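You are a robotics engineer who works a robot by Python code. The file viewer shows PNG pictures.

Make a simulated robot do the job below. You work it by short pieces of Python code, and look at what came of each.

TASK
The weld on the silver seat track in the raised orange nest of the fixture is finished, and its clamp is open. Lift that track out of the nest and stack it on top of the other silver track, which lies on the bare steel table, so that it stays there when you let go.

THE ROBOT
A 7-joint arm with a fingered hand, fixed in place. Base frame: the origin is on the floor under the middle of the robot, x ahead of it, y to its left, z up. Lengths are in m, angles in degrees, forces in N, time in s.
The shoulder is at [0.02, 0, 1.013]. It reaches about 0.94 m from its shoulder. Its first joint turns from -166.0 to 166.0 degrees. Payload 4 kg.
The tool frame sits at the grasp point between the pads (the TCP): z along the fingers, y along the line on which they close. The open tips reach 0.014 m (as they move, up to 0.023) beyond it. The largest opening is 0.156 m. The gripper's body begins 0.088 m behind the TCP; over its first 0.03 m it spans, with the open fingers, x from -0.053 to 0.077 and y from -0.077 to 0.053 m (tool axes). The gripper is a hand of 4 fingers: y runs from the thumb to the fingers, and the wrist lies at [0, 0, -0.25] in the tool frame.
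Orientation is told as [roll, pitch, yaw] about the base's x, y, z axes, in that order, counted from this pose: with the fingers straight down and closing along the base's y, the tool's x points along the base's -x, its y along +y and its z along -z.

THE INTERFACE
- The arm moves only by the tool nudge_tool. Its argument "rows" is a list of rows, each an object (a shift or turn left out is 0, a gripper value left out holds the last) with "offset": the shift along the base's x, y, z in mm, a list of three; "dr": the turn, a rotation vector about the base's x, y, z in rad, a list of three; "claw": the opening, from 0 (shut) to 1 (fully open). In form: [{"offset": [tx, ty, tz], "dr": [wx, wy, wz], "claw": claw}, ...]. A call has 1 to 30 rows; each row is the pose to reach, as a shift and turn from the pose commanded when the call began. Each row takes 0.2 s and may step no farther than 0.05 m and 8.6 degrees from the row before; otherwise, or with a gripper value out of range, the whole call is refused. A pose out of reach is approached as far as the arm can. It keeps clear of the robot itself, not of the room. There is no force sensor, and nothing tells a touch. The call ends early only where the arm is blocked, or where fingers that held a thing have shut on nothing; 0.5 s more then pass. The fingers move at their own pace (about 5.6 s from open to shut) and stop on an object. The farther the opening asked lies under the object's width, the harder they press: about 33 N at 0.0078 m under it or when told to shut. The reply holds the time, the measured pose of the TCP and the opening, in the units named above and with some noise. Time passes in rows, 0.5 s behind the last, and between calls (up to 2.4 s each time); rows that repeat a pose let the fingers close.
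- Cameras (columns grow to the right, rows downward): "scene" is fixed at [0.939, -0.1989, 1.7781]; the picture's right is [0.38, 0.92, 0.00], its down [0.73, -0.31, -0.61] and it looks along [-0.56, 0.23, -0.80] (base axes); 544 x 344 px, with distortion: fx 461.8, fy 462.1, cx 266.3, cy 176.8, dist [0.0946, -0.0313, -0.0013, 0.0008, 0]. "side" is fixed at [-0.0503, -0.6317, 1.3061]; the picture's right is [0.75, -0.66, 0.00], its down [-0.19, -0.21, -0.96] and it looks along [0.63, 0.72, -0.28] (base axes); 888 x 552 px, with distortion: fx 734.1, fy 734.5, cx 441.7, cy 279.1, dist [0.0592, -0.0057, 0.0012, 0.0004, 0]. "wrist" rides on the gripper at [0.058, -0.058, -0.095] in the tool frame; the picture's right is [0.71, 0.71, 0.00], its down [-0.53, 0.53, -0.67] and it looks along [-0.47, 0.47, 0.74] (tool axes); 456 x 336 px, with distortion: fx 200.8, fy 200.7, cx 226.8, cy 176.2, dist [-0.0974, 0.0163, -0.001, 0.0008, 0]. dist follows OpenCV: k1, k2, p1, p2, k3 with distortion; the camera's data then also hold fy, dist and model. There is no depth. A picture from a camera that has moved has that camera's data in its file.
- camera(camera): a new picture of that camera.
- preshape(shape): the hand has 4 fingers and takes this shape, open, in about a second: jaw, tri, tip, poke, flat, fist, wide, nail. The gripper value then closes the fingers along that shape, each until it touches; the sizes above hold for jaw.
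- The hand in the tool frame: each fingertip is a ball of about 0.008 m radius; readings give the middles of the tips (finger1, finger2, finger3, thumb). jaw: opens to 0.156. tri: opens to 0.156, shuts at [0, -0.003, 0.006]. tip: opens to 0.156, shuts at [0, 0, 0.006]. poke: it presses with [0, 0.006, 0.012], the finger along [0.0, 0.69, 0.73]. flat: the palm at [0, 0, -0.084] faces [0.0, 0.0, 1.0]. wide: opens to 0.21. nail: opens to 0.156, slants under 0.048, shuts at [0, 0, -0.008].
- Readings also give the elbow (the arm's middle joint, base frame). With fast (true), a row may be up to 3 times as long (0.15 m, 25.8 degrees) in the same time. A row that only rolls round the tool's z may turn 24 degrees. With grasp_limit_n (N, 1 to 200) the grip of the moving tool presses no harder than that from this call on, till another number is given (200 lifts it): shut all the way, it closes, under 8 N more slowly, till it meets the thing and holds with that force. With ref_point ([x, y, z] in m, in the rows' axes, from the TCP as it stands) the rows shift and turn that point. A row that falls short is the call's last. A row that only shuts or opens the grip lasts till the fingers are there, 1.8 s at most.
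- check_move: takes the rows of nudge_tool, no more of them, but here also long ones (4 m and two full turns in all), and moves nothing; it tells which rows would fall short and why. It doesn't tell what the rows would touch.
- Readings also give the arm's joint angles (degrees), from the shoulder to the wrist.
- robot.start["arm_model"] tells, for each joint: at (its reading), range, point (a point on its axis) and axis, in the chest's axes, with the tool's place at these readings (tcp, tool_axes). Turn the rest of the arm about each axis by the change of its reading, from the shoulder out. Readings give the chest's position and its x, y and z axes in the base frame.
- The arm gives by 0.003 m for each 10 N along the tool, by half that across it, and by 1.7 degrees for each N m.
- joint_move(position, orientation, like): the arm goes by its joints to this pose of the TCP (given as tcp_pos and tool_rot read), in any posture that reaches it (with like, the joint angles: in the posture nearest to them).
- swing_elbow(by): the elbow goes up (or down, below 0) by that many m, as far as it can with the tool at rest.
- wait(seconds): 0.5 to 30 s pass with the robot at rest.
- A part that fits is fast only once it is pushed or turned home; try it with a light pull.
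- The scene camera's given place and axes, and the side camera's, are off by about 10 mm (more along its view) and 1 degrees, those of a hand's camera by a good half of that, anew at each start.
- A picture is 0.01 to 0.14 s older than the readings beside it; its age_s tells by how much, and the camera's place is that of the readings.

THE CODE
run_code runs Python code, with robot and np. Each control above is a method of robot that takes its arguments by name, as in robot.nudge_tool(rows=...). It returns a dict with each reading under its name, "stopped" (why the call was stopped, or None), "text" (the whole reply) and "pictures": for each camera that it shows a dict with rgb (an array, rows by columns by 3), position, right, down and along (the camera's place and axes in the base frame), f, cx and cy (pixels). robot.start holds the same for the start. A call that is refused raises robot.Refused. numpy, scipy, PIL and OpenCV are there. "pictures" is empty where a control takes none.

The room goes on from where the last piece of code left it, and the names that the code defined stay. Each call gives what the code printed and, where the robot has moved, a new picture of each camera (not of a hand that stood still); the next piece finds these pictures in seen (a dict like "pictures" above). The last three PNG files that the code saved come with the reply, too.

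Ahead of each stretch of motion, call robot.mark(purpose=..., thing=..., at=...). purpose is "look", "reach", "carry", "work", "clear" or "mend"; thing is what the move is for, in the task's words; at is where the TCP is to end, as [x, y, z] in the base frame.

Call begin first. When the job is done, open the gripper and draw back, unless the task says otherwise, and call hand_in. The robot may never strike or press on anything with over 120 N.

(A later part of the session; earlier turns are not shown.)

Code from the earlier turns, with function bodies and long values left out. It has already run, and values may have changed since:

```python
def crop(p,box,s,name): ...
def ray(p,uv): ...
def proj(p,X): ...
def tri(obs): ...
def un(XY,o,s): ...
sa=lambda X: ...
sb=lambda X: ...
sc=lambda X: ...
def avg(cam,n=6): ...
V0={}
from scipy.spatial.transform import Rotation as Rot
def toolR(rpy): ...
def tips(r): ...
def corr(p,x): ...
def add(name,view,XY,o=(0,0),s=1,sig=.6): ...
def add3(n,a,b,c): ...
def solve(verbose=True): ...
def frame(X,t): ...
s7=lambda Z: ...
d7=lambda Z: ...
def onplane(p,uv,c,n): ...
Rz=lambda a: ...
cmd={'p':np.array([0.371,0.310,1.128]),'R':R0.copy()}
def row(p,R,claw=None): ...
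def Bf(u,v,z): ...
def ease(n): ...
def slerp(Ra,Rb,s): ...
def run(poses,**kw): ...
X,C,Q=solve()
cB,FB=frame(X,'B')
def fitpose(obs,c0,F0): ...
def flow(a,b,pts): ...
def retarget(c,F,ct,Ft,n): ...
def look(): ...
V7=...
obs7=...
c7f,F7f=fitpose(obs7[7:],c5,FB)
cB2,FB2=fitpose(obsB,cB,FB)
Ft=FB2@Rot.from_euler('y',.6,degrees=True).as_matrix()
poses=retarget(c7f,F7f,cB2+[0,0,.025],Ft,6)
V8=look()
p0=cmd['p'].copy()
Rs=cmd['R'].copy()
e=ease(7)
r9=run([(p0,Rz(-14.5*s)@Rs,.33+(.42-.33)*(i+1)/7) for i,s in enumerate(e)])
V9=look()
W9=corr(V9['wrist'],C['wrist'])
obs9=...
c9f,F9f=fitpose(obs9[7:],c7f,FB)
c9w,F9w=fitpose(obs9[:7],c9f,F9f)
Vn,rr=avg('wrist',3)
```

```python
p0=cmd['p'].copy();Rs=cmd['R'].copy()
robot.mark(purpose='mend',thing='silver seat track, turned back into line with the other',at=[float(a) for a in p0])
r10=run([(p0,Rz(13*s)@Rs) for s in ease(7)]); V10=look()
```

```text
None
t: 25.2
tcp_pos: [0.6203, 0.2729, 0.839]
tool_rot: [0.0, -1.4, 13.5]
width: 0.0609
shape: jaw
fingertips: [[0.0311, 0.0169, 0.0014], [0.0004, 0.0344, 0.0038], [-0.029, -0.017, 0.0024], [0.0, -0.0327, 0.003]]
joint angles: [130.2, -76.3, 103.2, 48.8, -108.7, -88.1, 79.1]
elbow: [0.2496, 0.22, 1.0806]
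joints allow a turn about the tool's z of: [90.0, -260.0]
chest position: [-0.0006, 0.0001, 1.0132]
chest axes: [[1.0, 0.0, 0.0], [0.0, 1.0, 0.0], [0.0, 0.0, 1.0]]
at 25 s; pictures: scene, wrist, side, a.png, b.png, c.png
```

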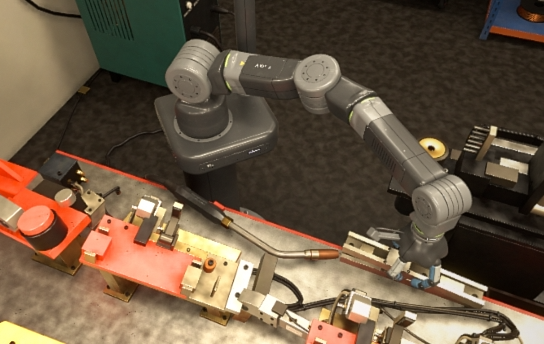

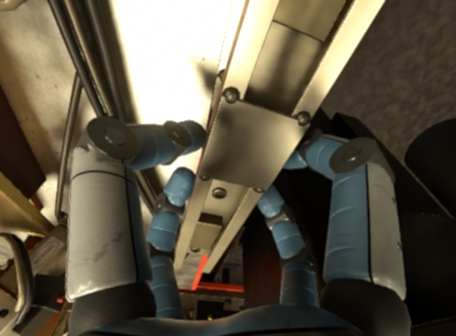

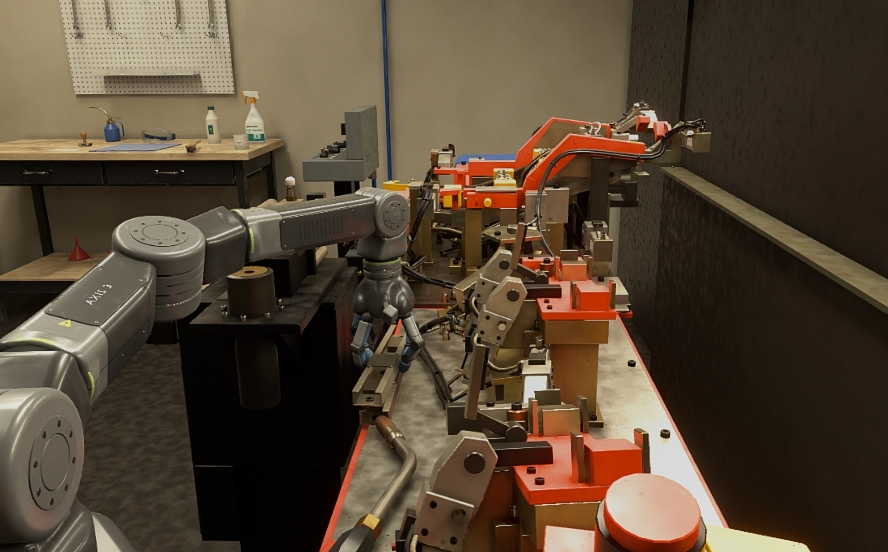

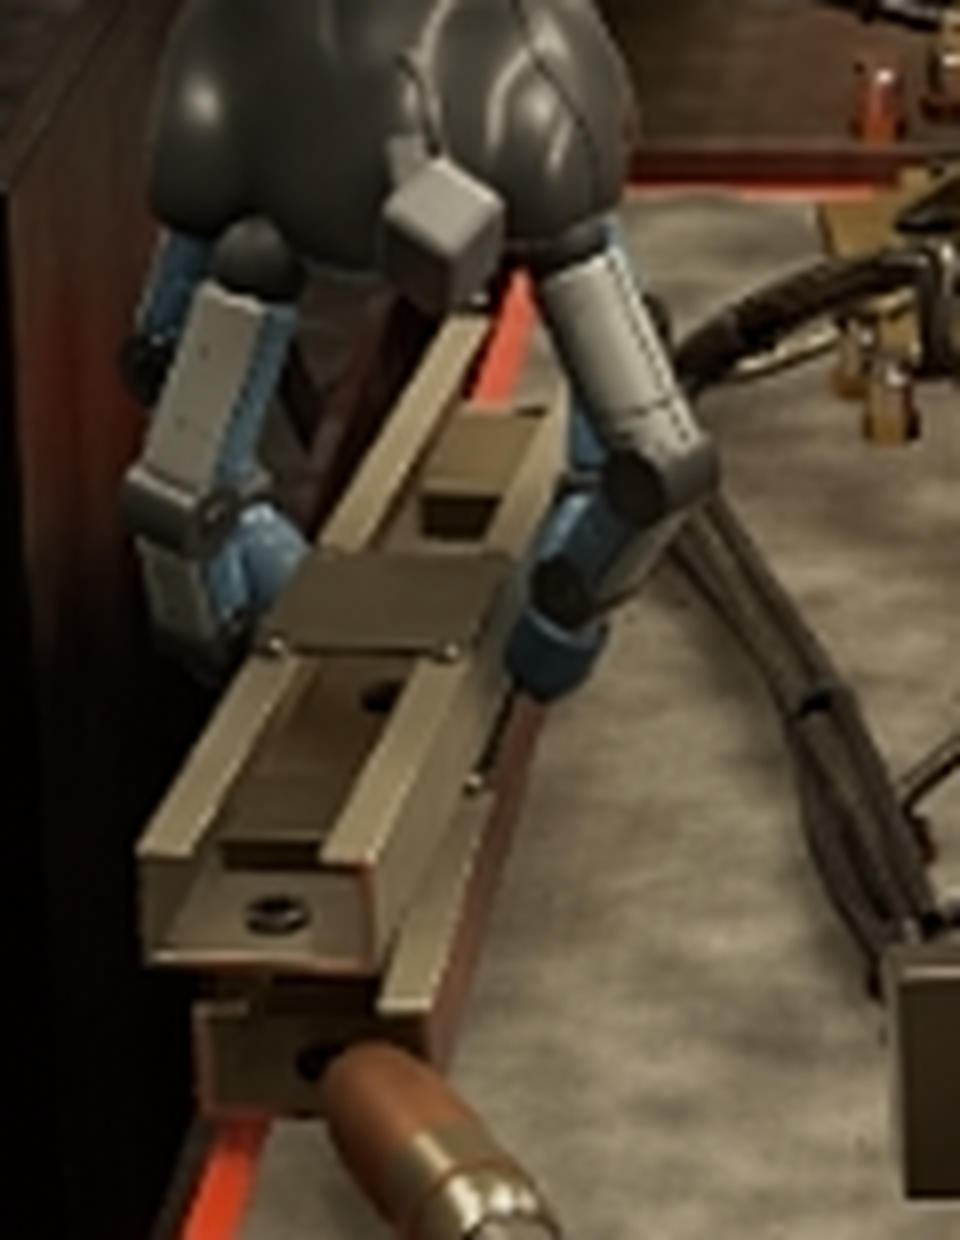

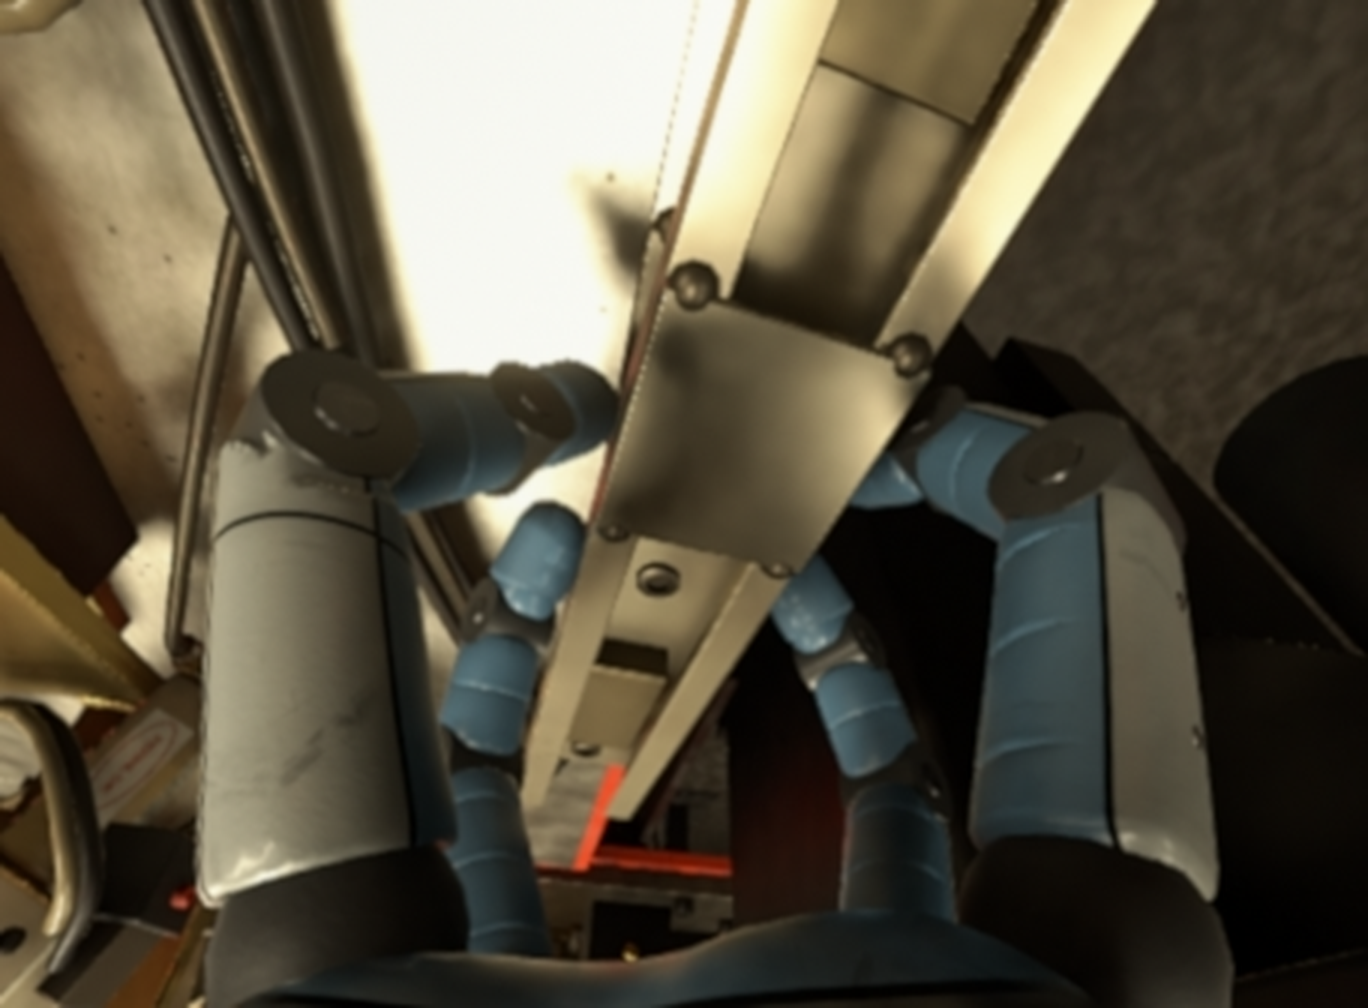

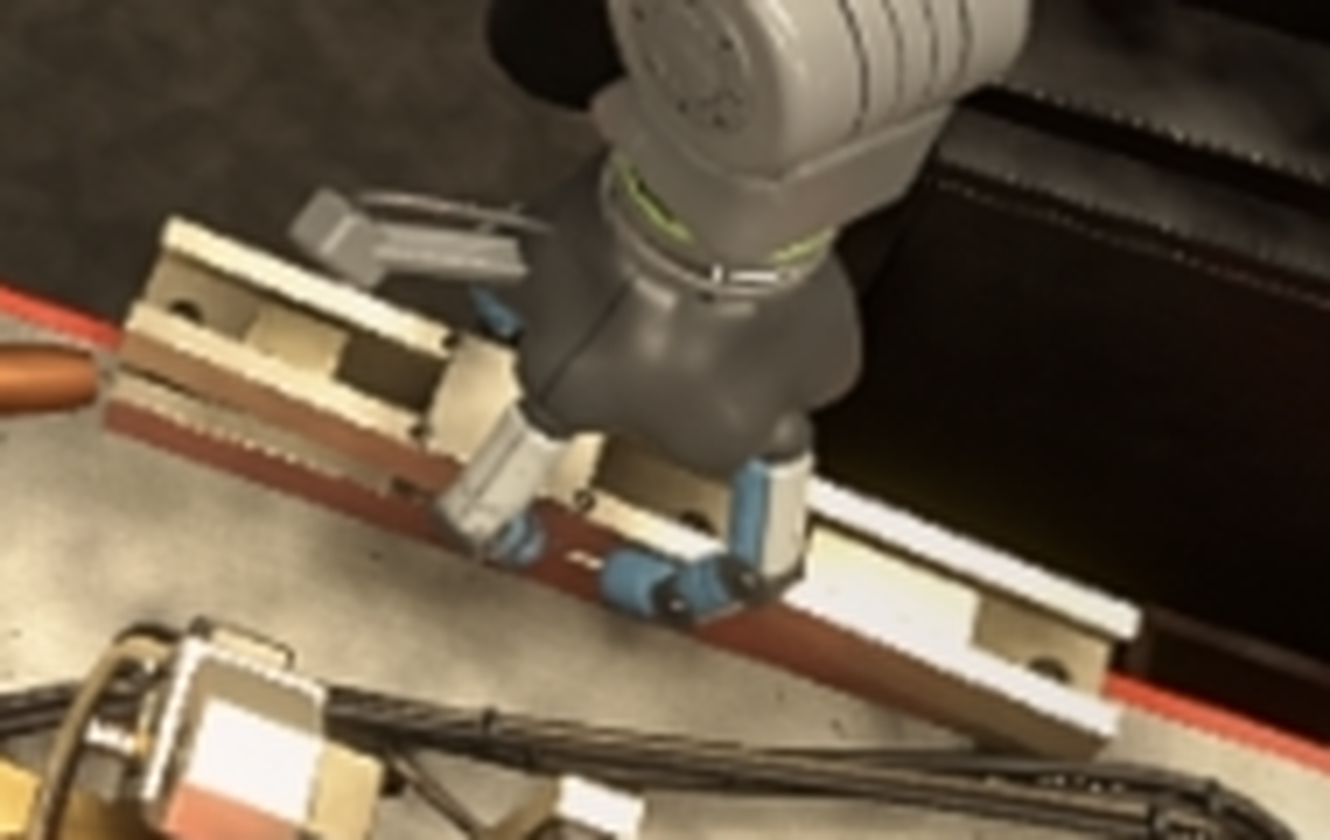

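```python
p0=cmd['p'].copy();Rs=cmd['R'].copy()
r11=run([(p0,Rz(4.3*s)@Rs) for s in ease(4)]); V11=look()
```

```text
None
t: 26.4
tcp_pos: [0.6204, 0.2729, 0.8383]
tool_rot: [-0.1, -1.3, 17.9]
width: 0.0619
shape: jaw
fingertips: [[0.032, 0.016, 0.0017], [0.0004, 0.0344, 0.0038], [-0.03, -0.015, 0.0016], [0.0, -0.0327, 0.003]]
joint angles: [130.2, -76.3, 103.4, 48.9, -108.7, -88.0, 74.7]
elbow: [0.2496, 0.22, 1.0806]
joints allow a turn about the tool's z of: [100.0, -250.0]
chest position: [-0.0006, 0.0001, 1.0132]
chest axes: [[1.0, 0.0, 0.0], [0.0, 1.0, 0.0], [0.0, 0.0, 1.0]]
at 26 s; pictures: scene, wrist, side, a.png, b.png, c.png
```

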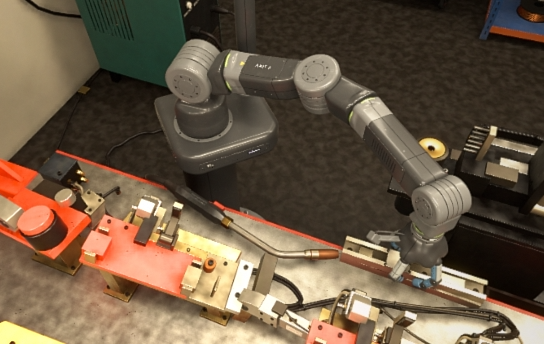

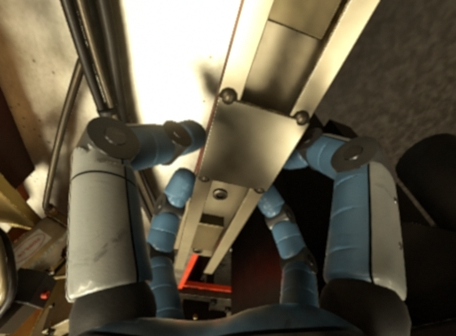

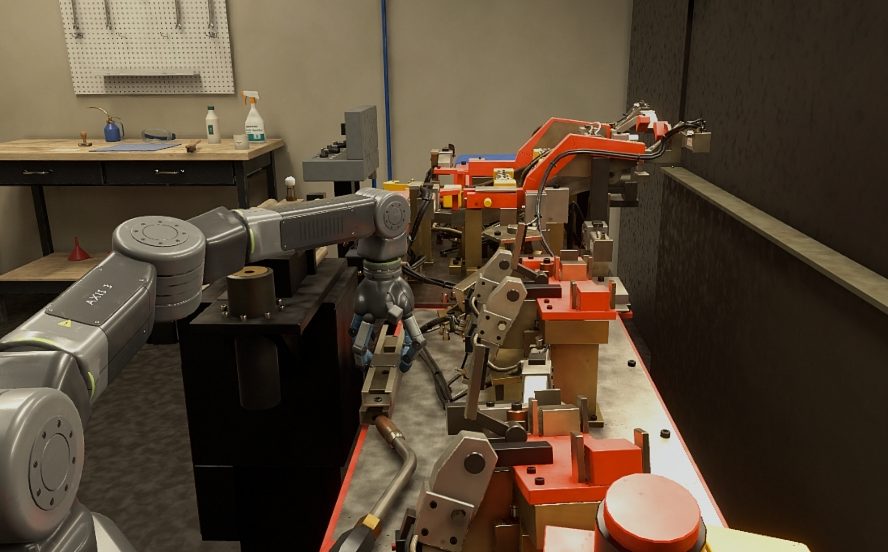

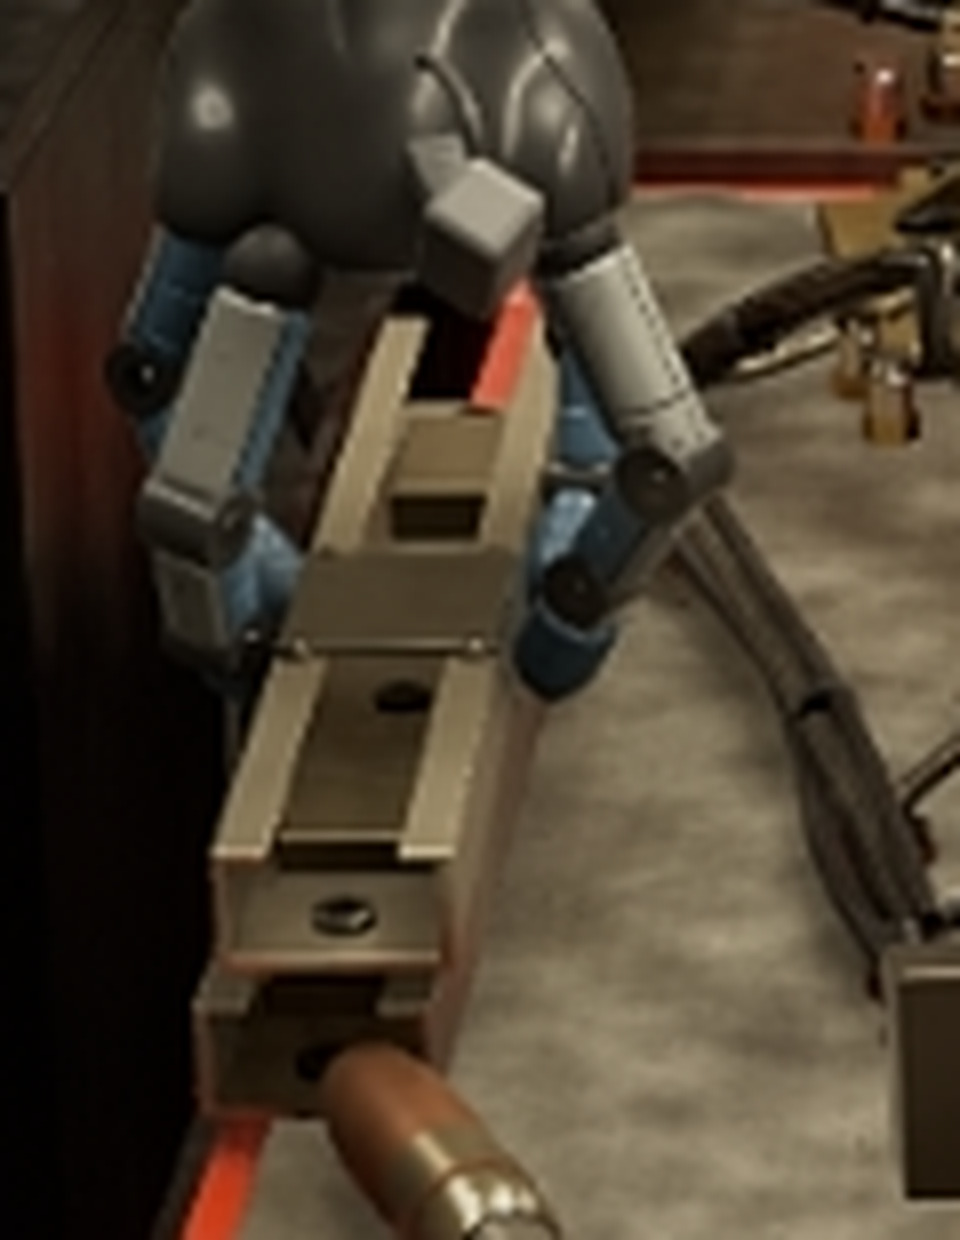

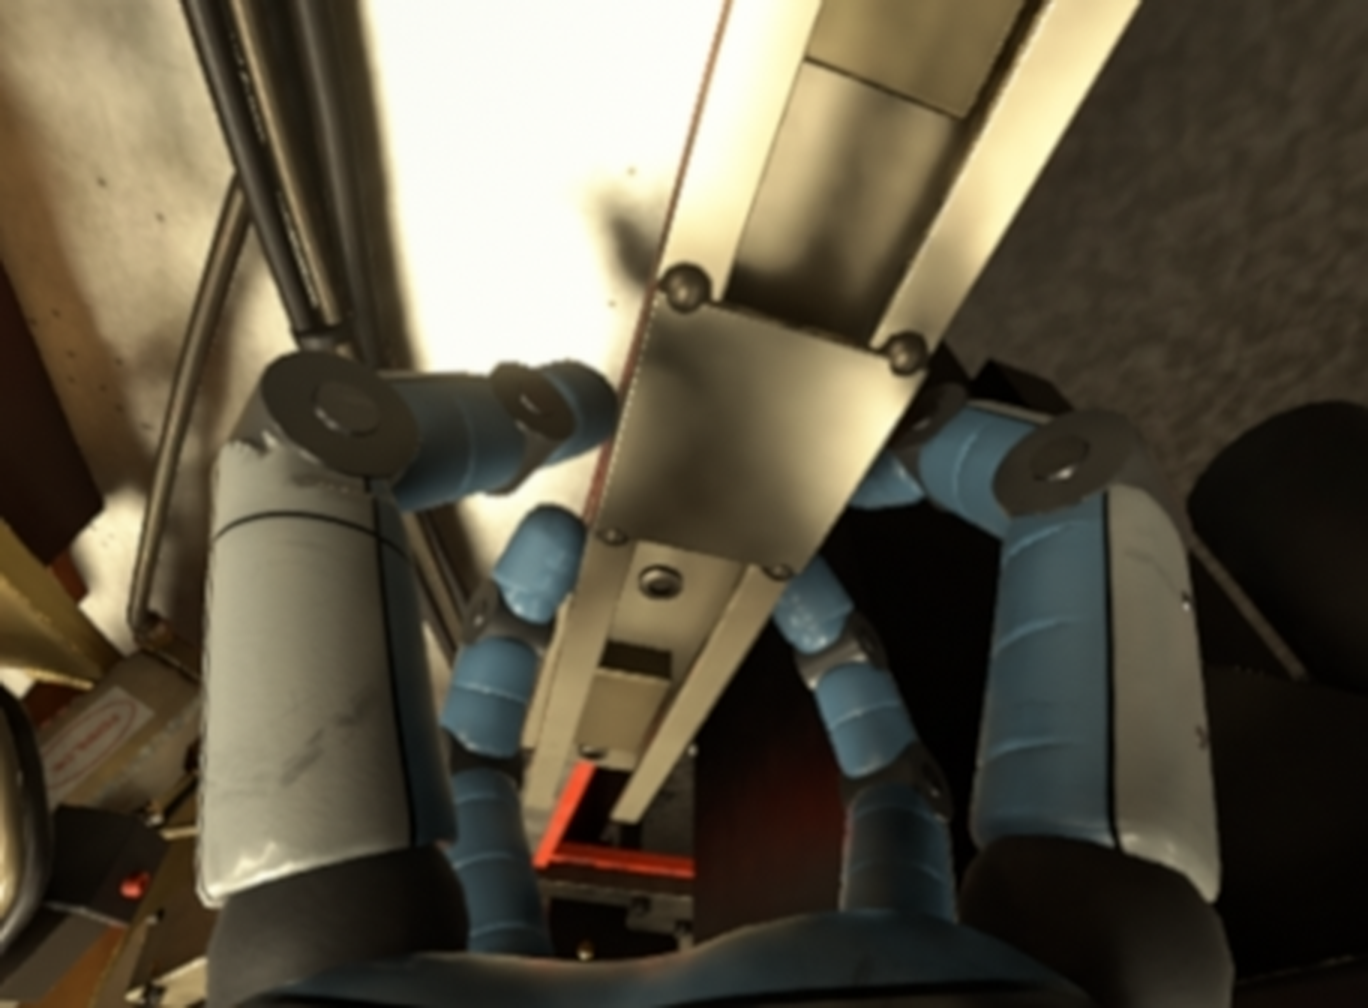

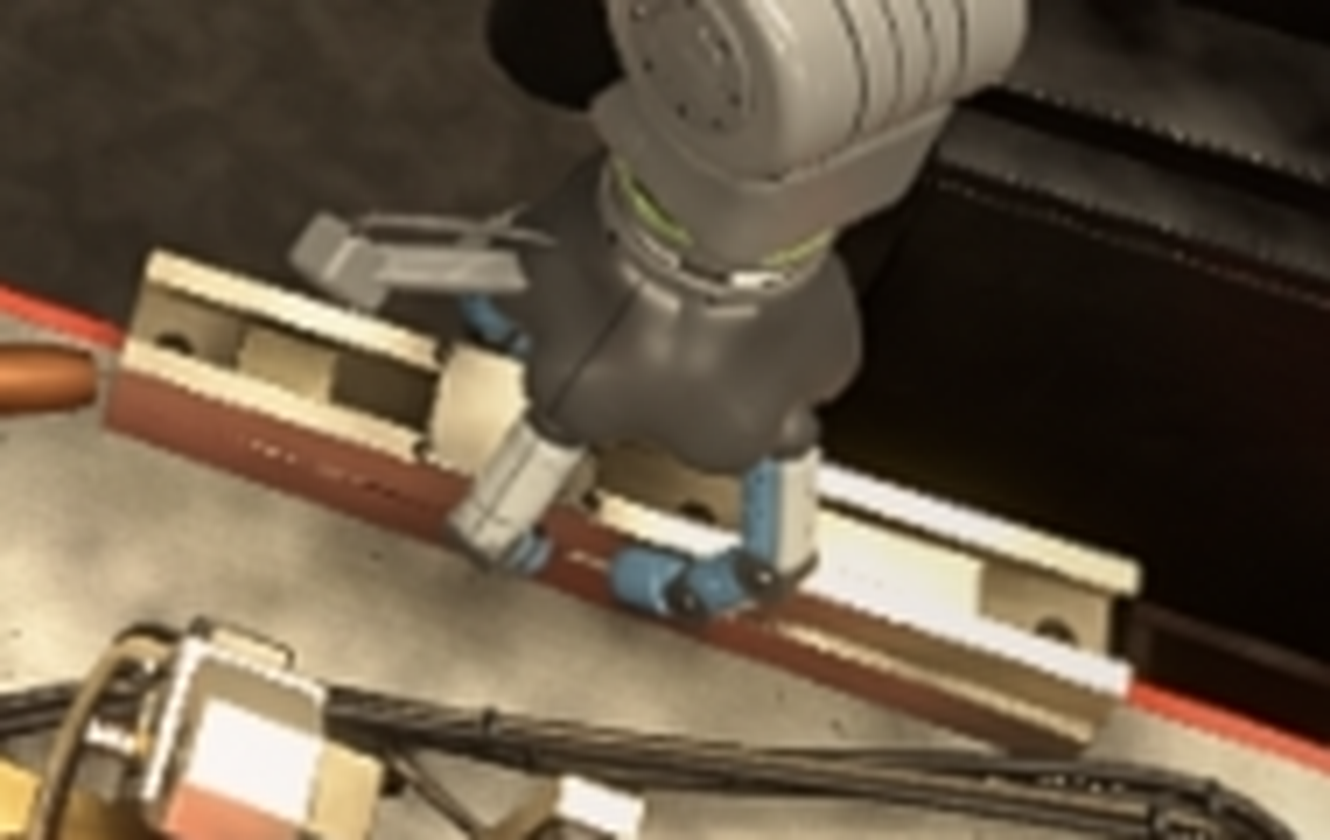

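```python
p0=cmd['p'].copy();Rs=cmd['R'].copy()
robot.mark(purpose='clear',thing='silver seat track, stacked on the other',at=[float(a) for a in Bf(-.06,0,.99)])
r12=run([(p0,Rz(-a)@Rs,.68) for a in [1.5,4.8,8.5,12,14.5,16,16.5]]); V12=look()
print((tips(r12)-cB2)@FB2)
```

```text
None
t: 28.2
tcp_pos: [0.6204, 0.2727, 0.8385]
tool_rot: [0.0, -1.3, 1.4]
width: 0.1069
shape: jaw
fingertips: [[0.0603, 0.0006, 0.0055], [0.0, 0.0609, 0.0068], [-0.0611, 0.0002, 0.0062], [0.0007, -0.0613, 0.007]]
joint angles: [130.0, -77.1, 101.6, 48.7, -107.2, -88.7, 91.2]
elbow: [0.2535, 0.2221, 1.0799]
joints allow a turn about the tool's z of: [80.0, -270.0]
chest position: [-0.0006, 0.0001, 1.0132]
chest axes: [[1.0, 0.0, 0.0], [0.0, 1.0, 0.0], [0.0, 0.0, 1.0]]
[[-0.0499  0.0405  0.0086]
 [ 0.0354  0.0426  0.0083]
 [ 0.0378 -0.0435  0.011 ]
 [-0.0494 -0.0455  0.0091]]
at 28 s; pictures: scene, wrist, side, a.png, b.png, c.png
```

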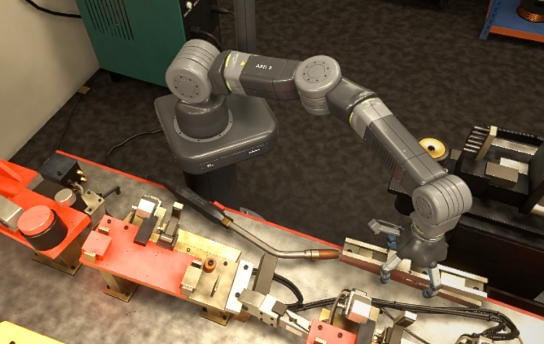

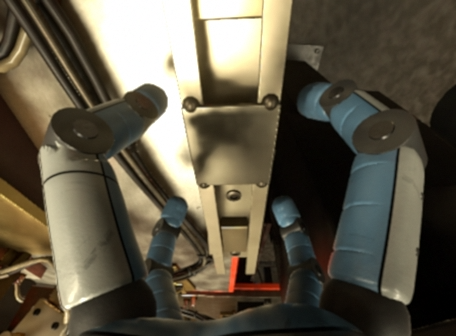

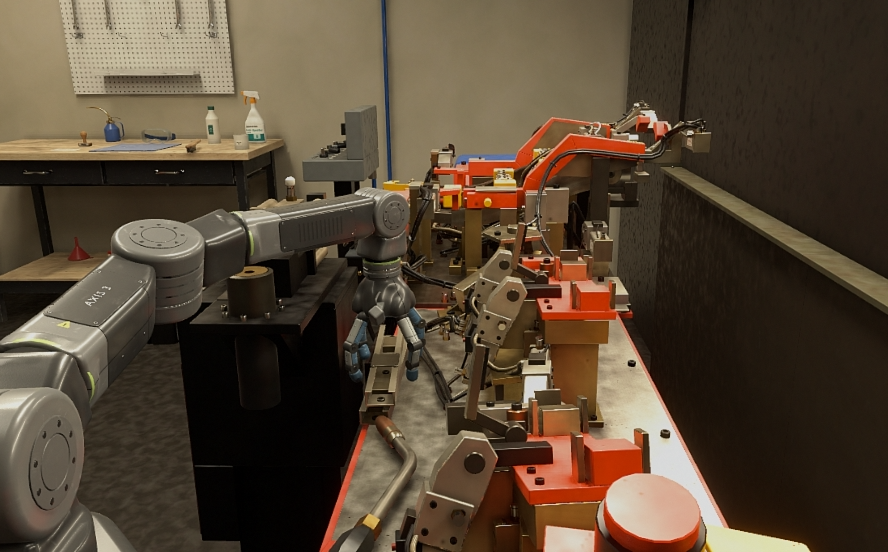

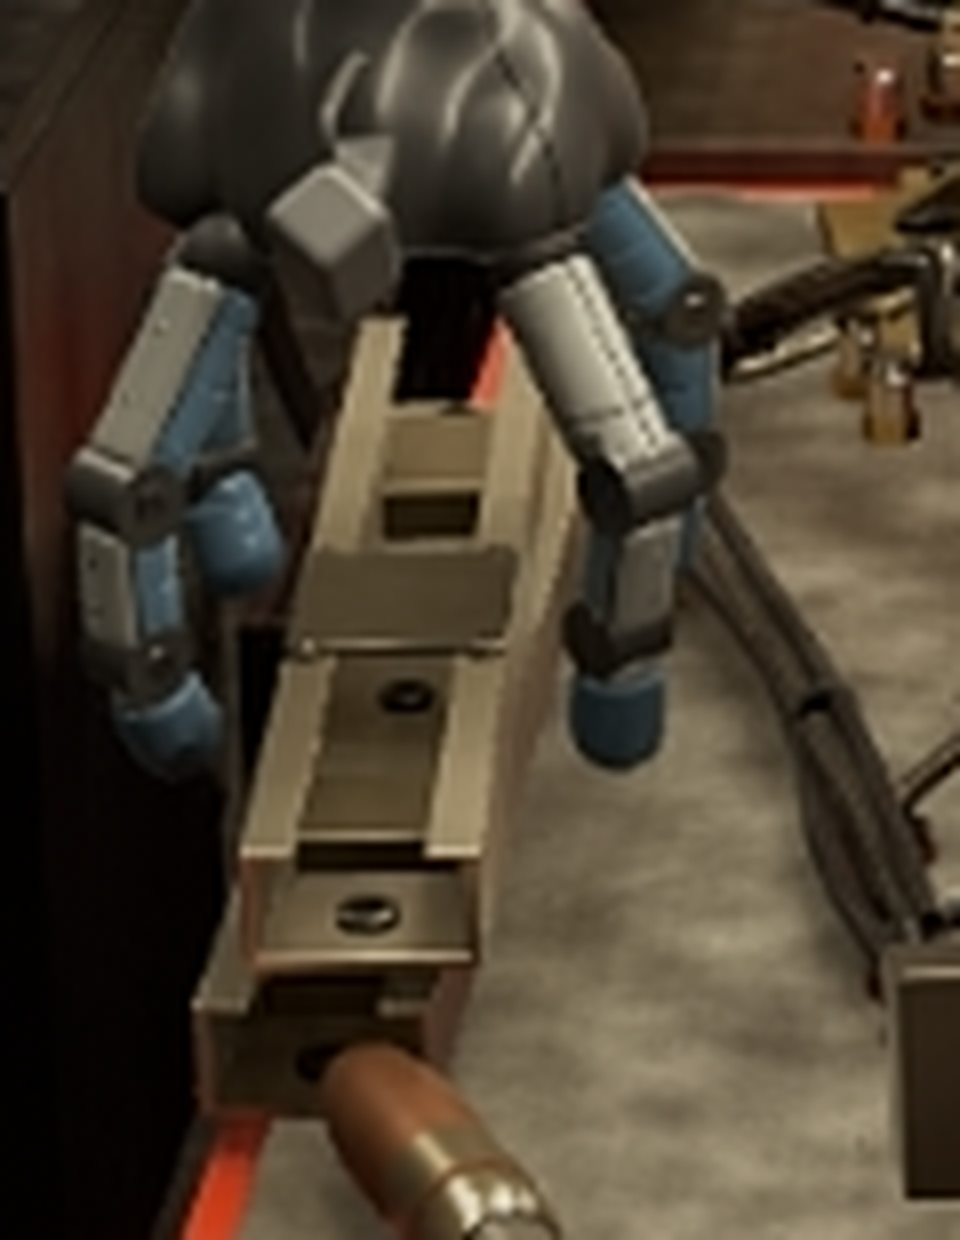

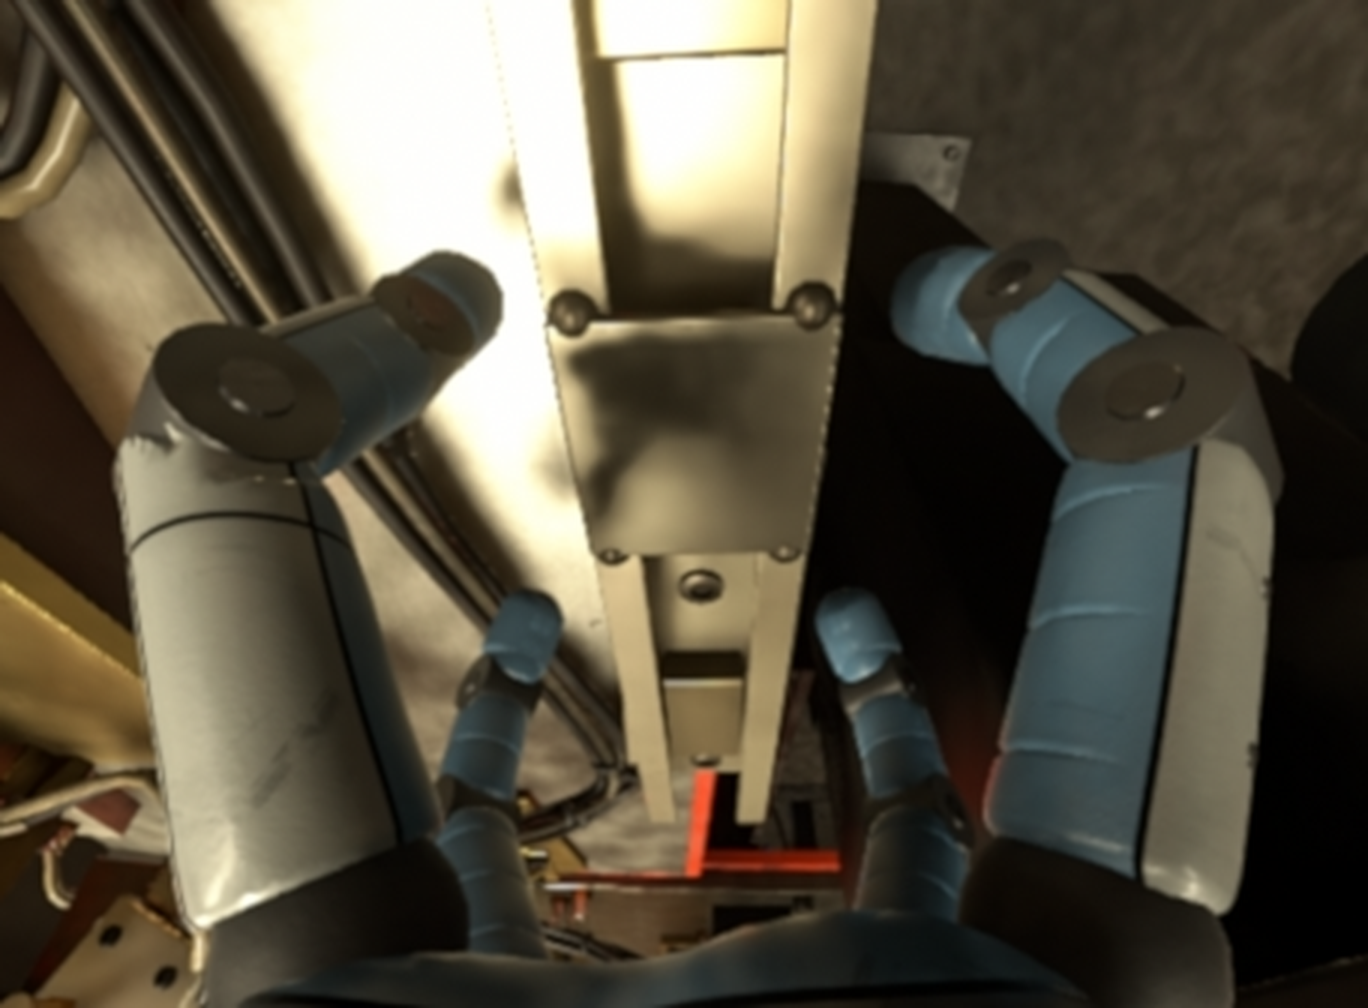

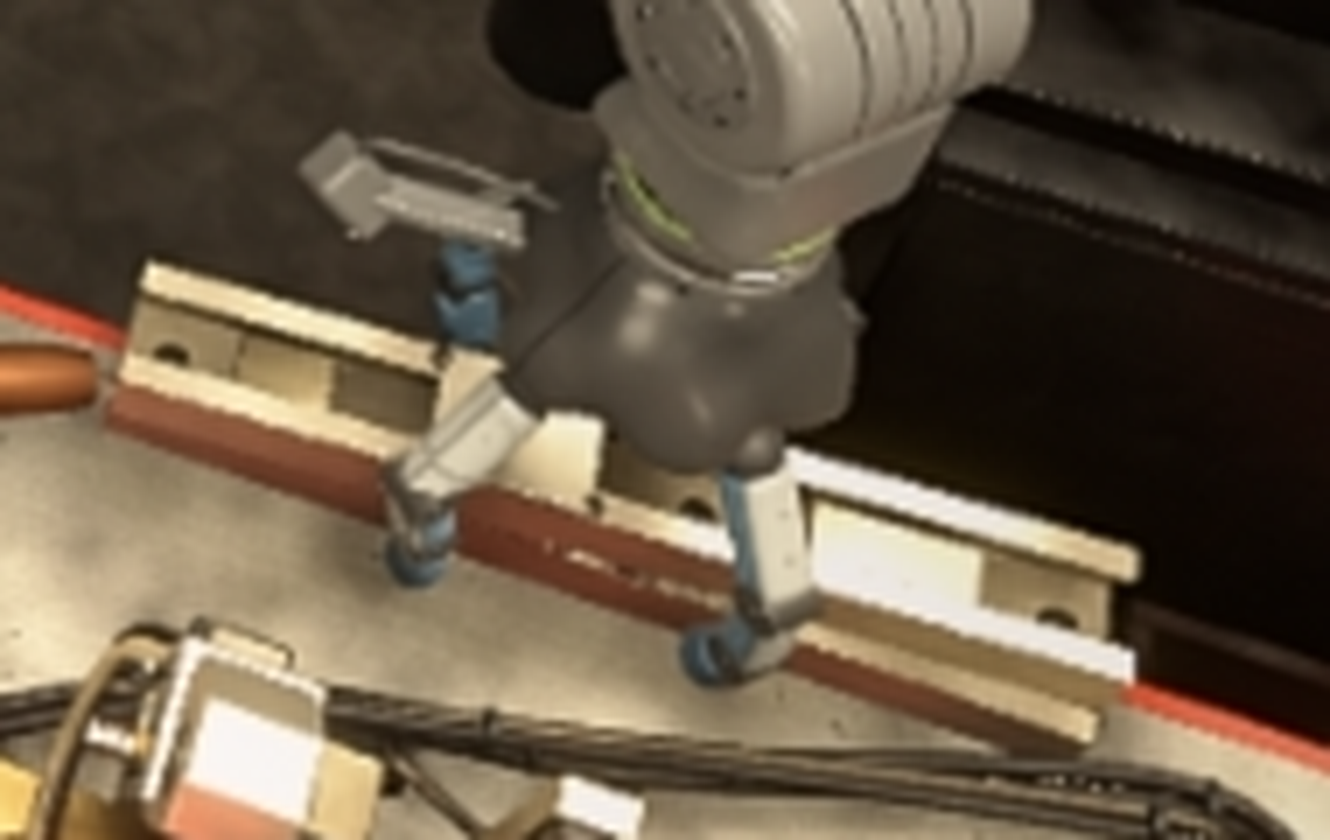

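```python
p0=cmd['p'].copy();Rs=cmd['R'].copy(); p1=p0+[0,0,.13]; p2=Bf(-.13,0,1.03)
poses=[((1-s)**2*p0+2*s*(1-s)*p1+s*s*p2,Rs,.68+.32*min(1,max(0,(s-.1)/.8))) for s in ease(12)]
chk=robot.check_move(rows=[row(*q) for q in poses])['text'];print(chk)
if chk.startswith('every'):
    robot.mark(purpose='clear',thing='silver seat track, stacked on the other',at=[float(a) for a in p2])
    r13=run(poses); V13=look()
```

```text
every row is in reach
fingertips at the last pose, as now bent (base frame): [[0.472, 0.186, 1.023], [0.531, 0.248, 1.023], [0.594, 0.189, 1.025], [0.534, 0.126, 1.024]]
None
t: 30.9
tcp_pos: [0.5328, 0.187, 1.0299]
tool_rot: [0.1, -1.3, 1.4]
width: 0.1556
shape: jaw
fingertips: [[0.0867, 0.0007, 0.0076], [0.0002, 0.0862, 0.0059], [-0.0857, 0.0001, 0.0067], [0.0002, -0.0855, 0.0058]]
joint angles: [116.3, -57.2, 88.1, 71.9, -120.7, -99.9, 76.8]
elbow: [0.1753, 0.2305, 1.1891]
joints allow a turn about the tool's z of: [100.0, -270.0]
chest position: [-0.0006, 0.0001, 1.0132]
chest axes: [[1.0, 0.0, 0.0], [0.0, 1.0, 0.0], [0.0, 0.0, 1.0]]
at 31 s; pictures: scene, wrist, side, a.png, b.png, c.png
```

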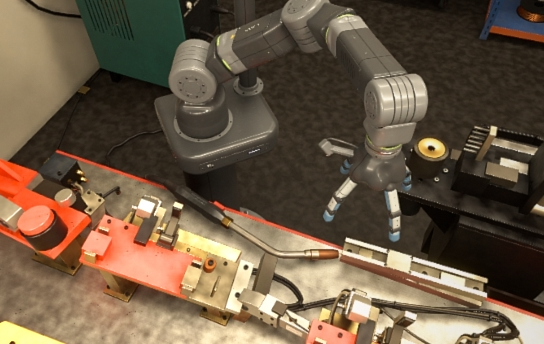

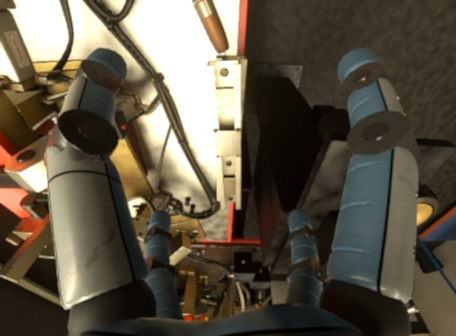

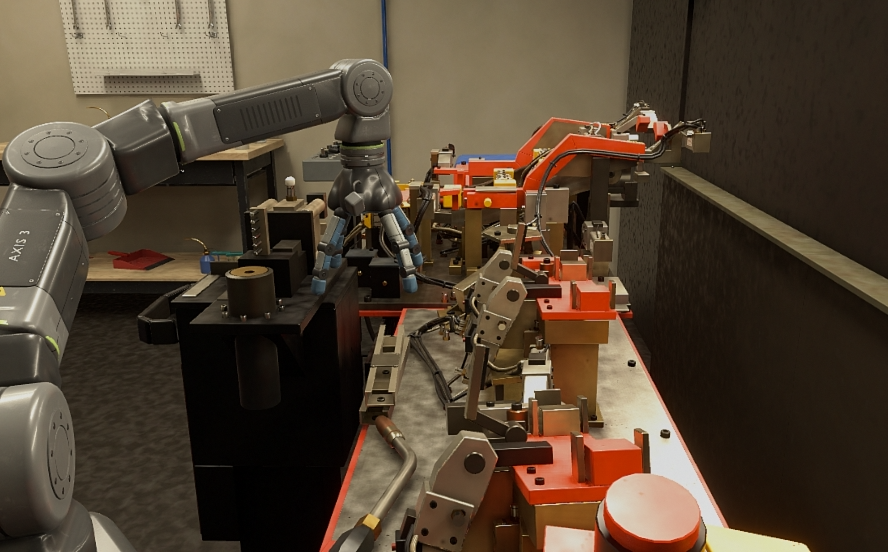

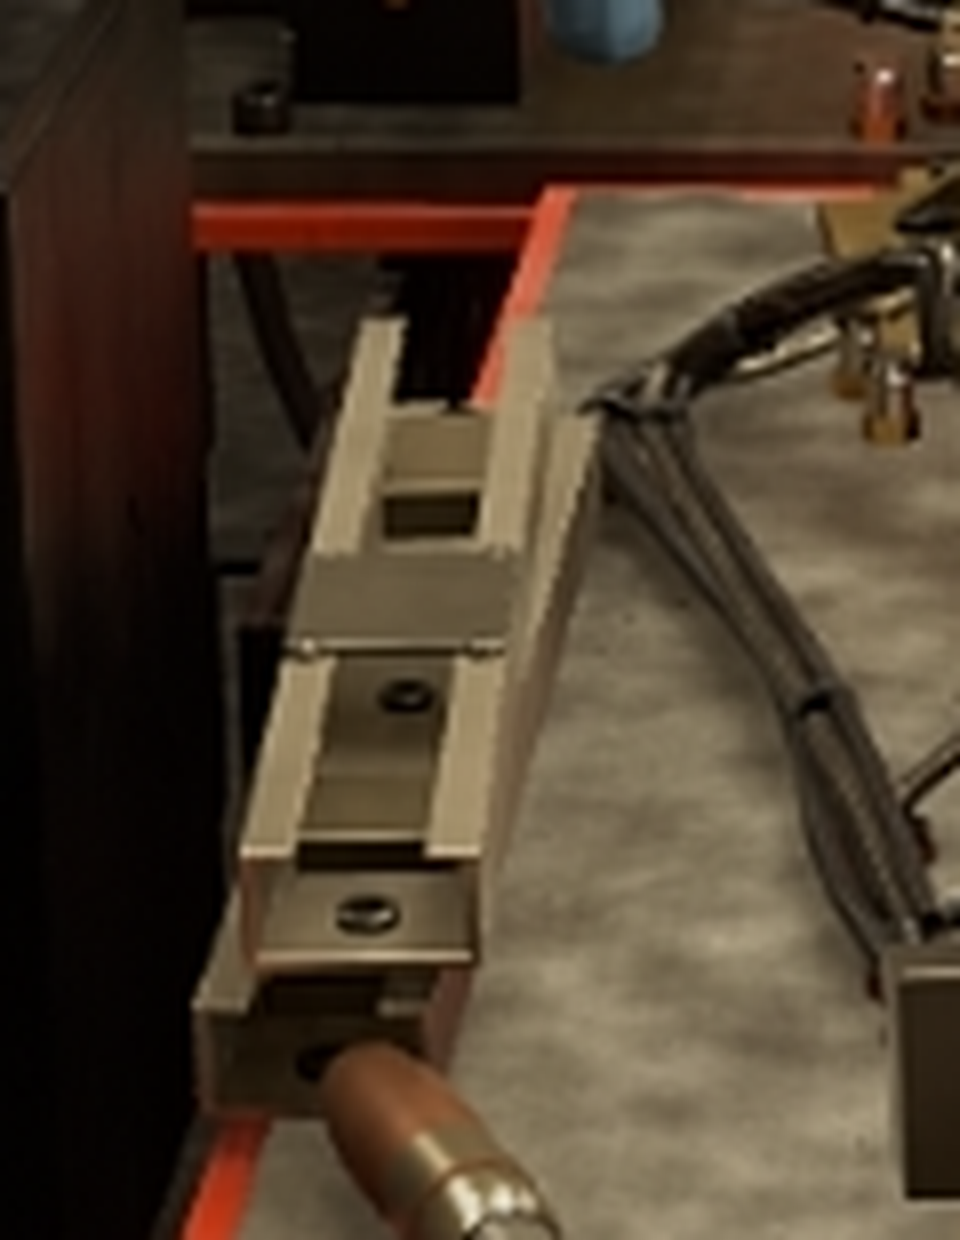

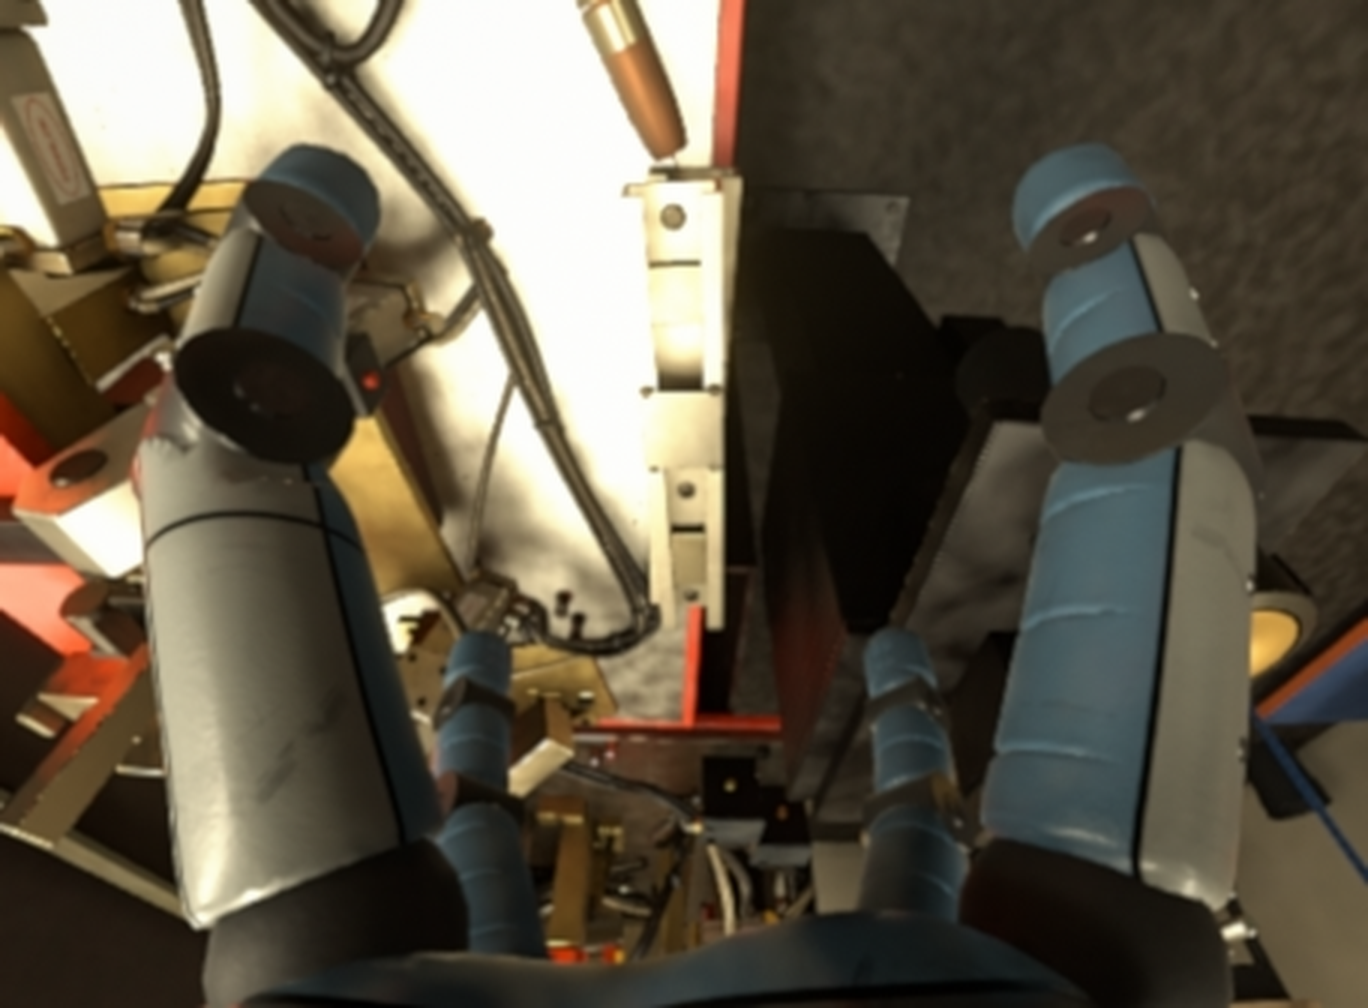

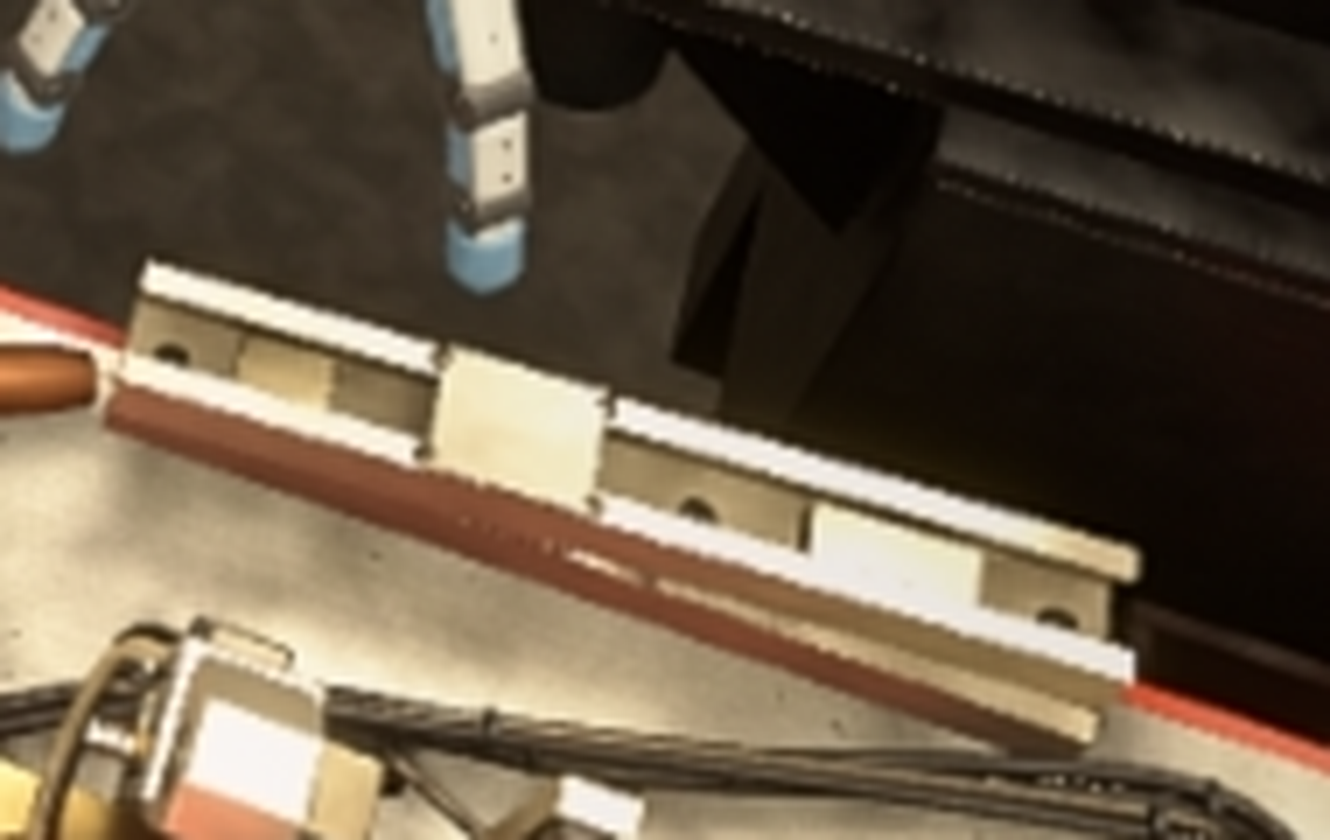

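```python
ob=[(n,Q['scene'],un(z,(325,200),7)) for n,z in [('nl',(147,259)),('nr',(116,378)),('fl',(1141,550)),('fr',(1133,681))]]
ob+=[(n,Q['side'],un(z,(335,285),8)) for n,z in [('nl',(239,853)),('nr',(479,853)),('fl',(362,318)),('fr',(552,318))]]
ce,Fe=fitpose(ob,c9f,FB); print((ce-cB2)@FB2)
for c,nm,s in [('scene','a.png',2),('side','b.png',1)]:
    d=np.clip(np.abs(V13[c]['rgb']-V0[c]['rgb'])*3,0,255); crop({'rgb':d},(0,0,d.shape[1],d.shape[0]),s,nm)
```

```text
c [0.6242 0.2792 0.8499] ypr [48.8914  1.0776  1.216 ]
[('nl', [0.5, 0.3]), ('nr', [0.8, 0.0]), ('fl', [-0.9, -0.2]), ('fr', [-0.5, 0.1]), ('nl', [-0.1, -0.0]), ('nr', [0.0, 0.0]), ('fl', [0.1, -0.2]), ('fr', [-0.0, -0.1])]
[0.0006 0.0006 0.0271]
at 31 s; pictures: a.png, b.png
```

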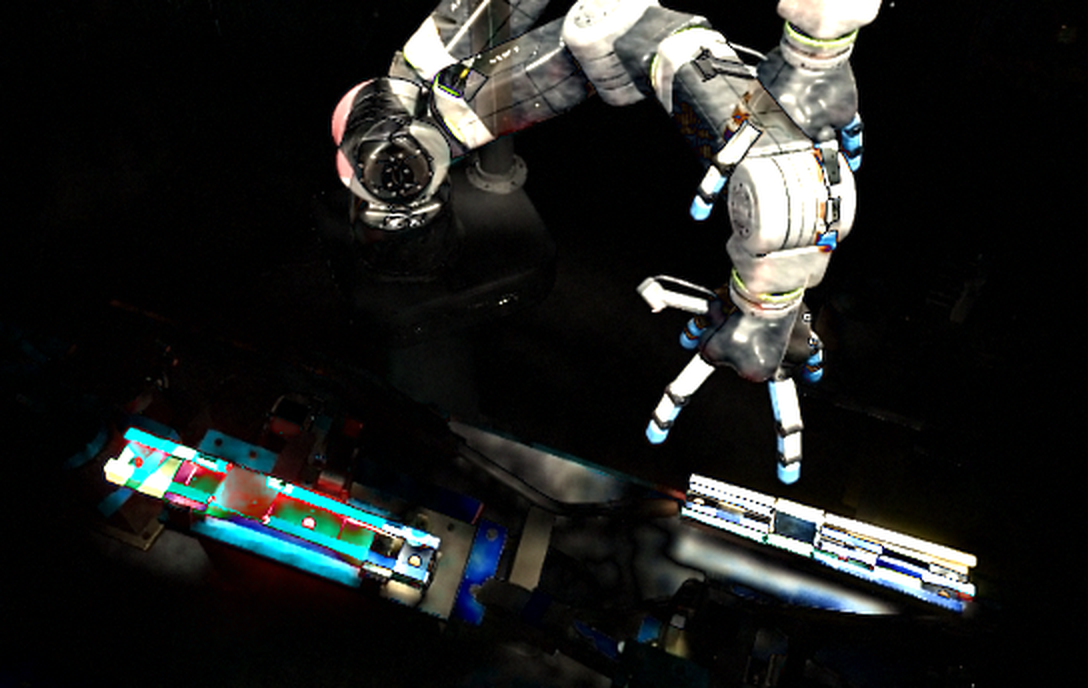

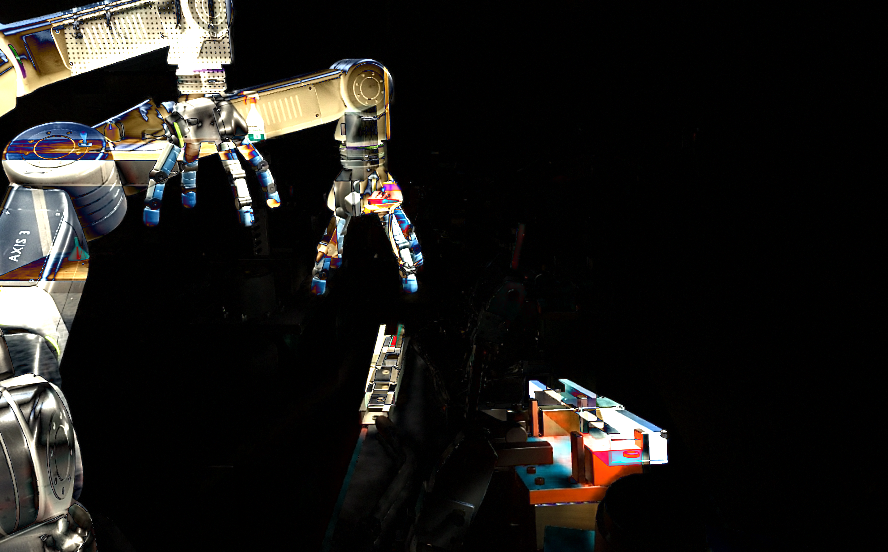

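Request:
hand_in()

```text
Handed in.
```

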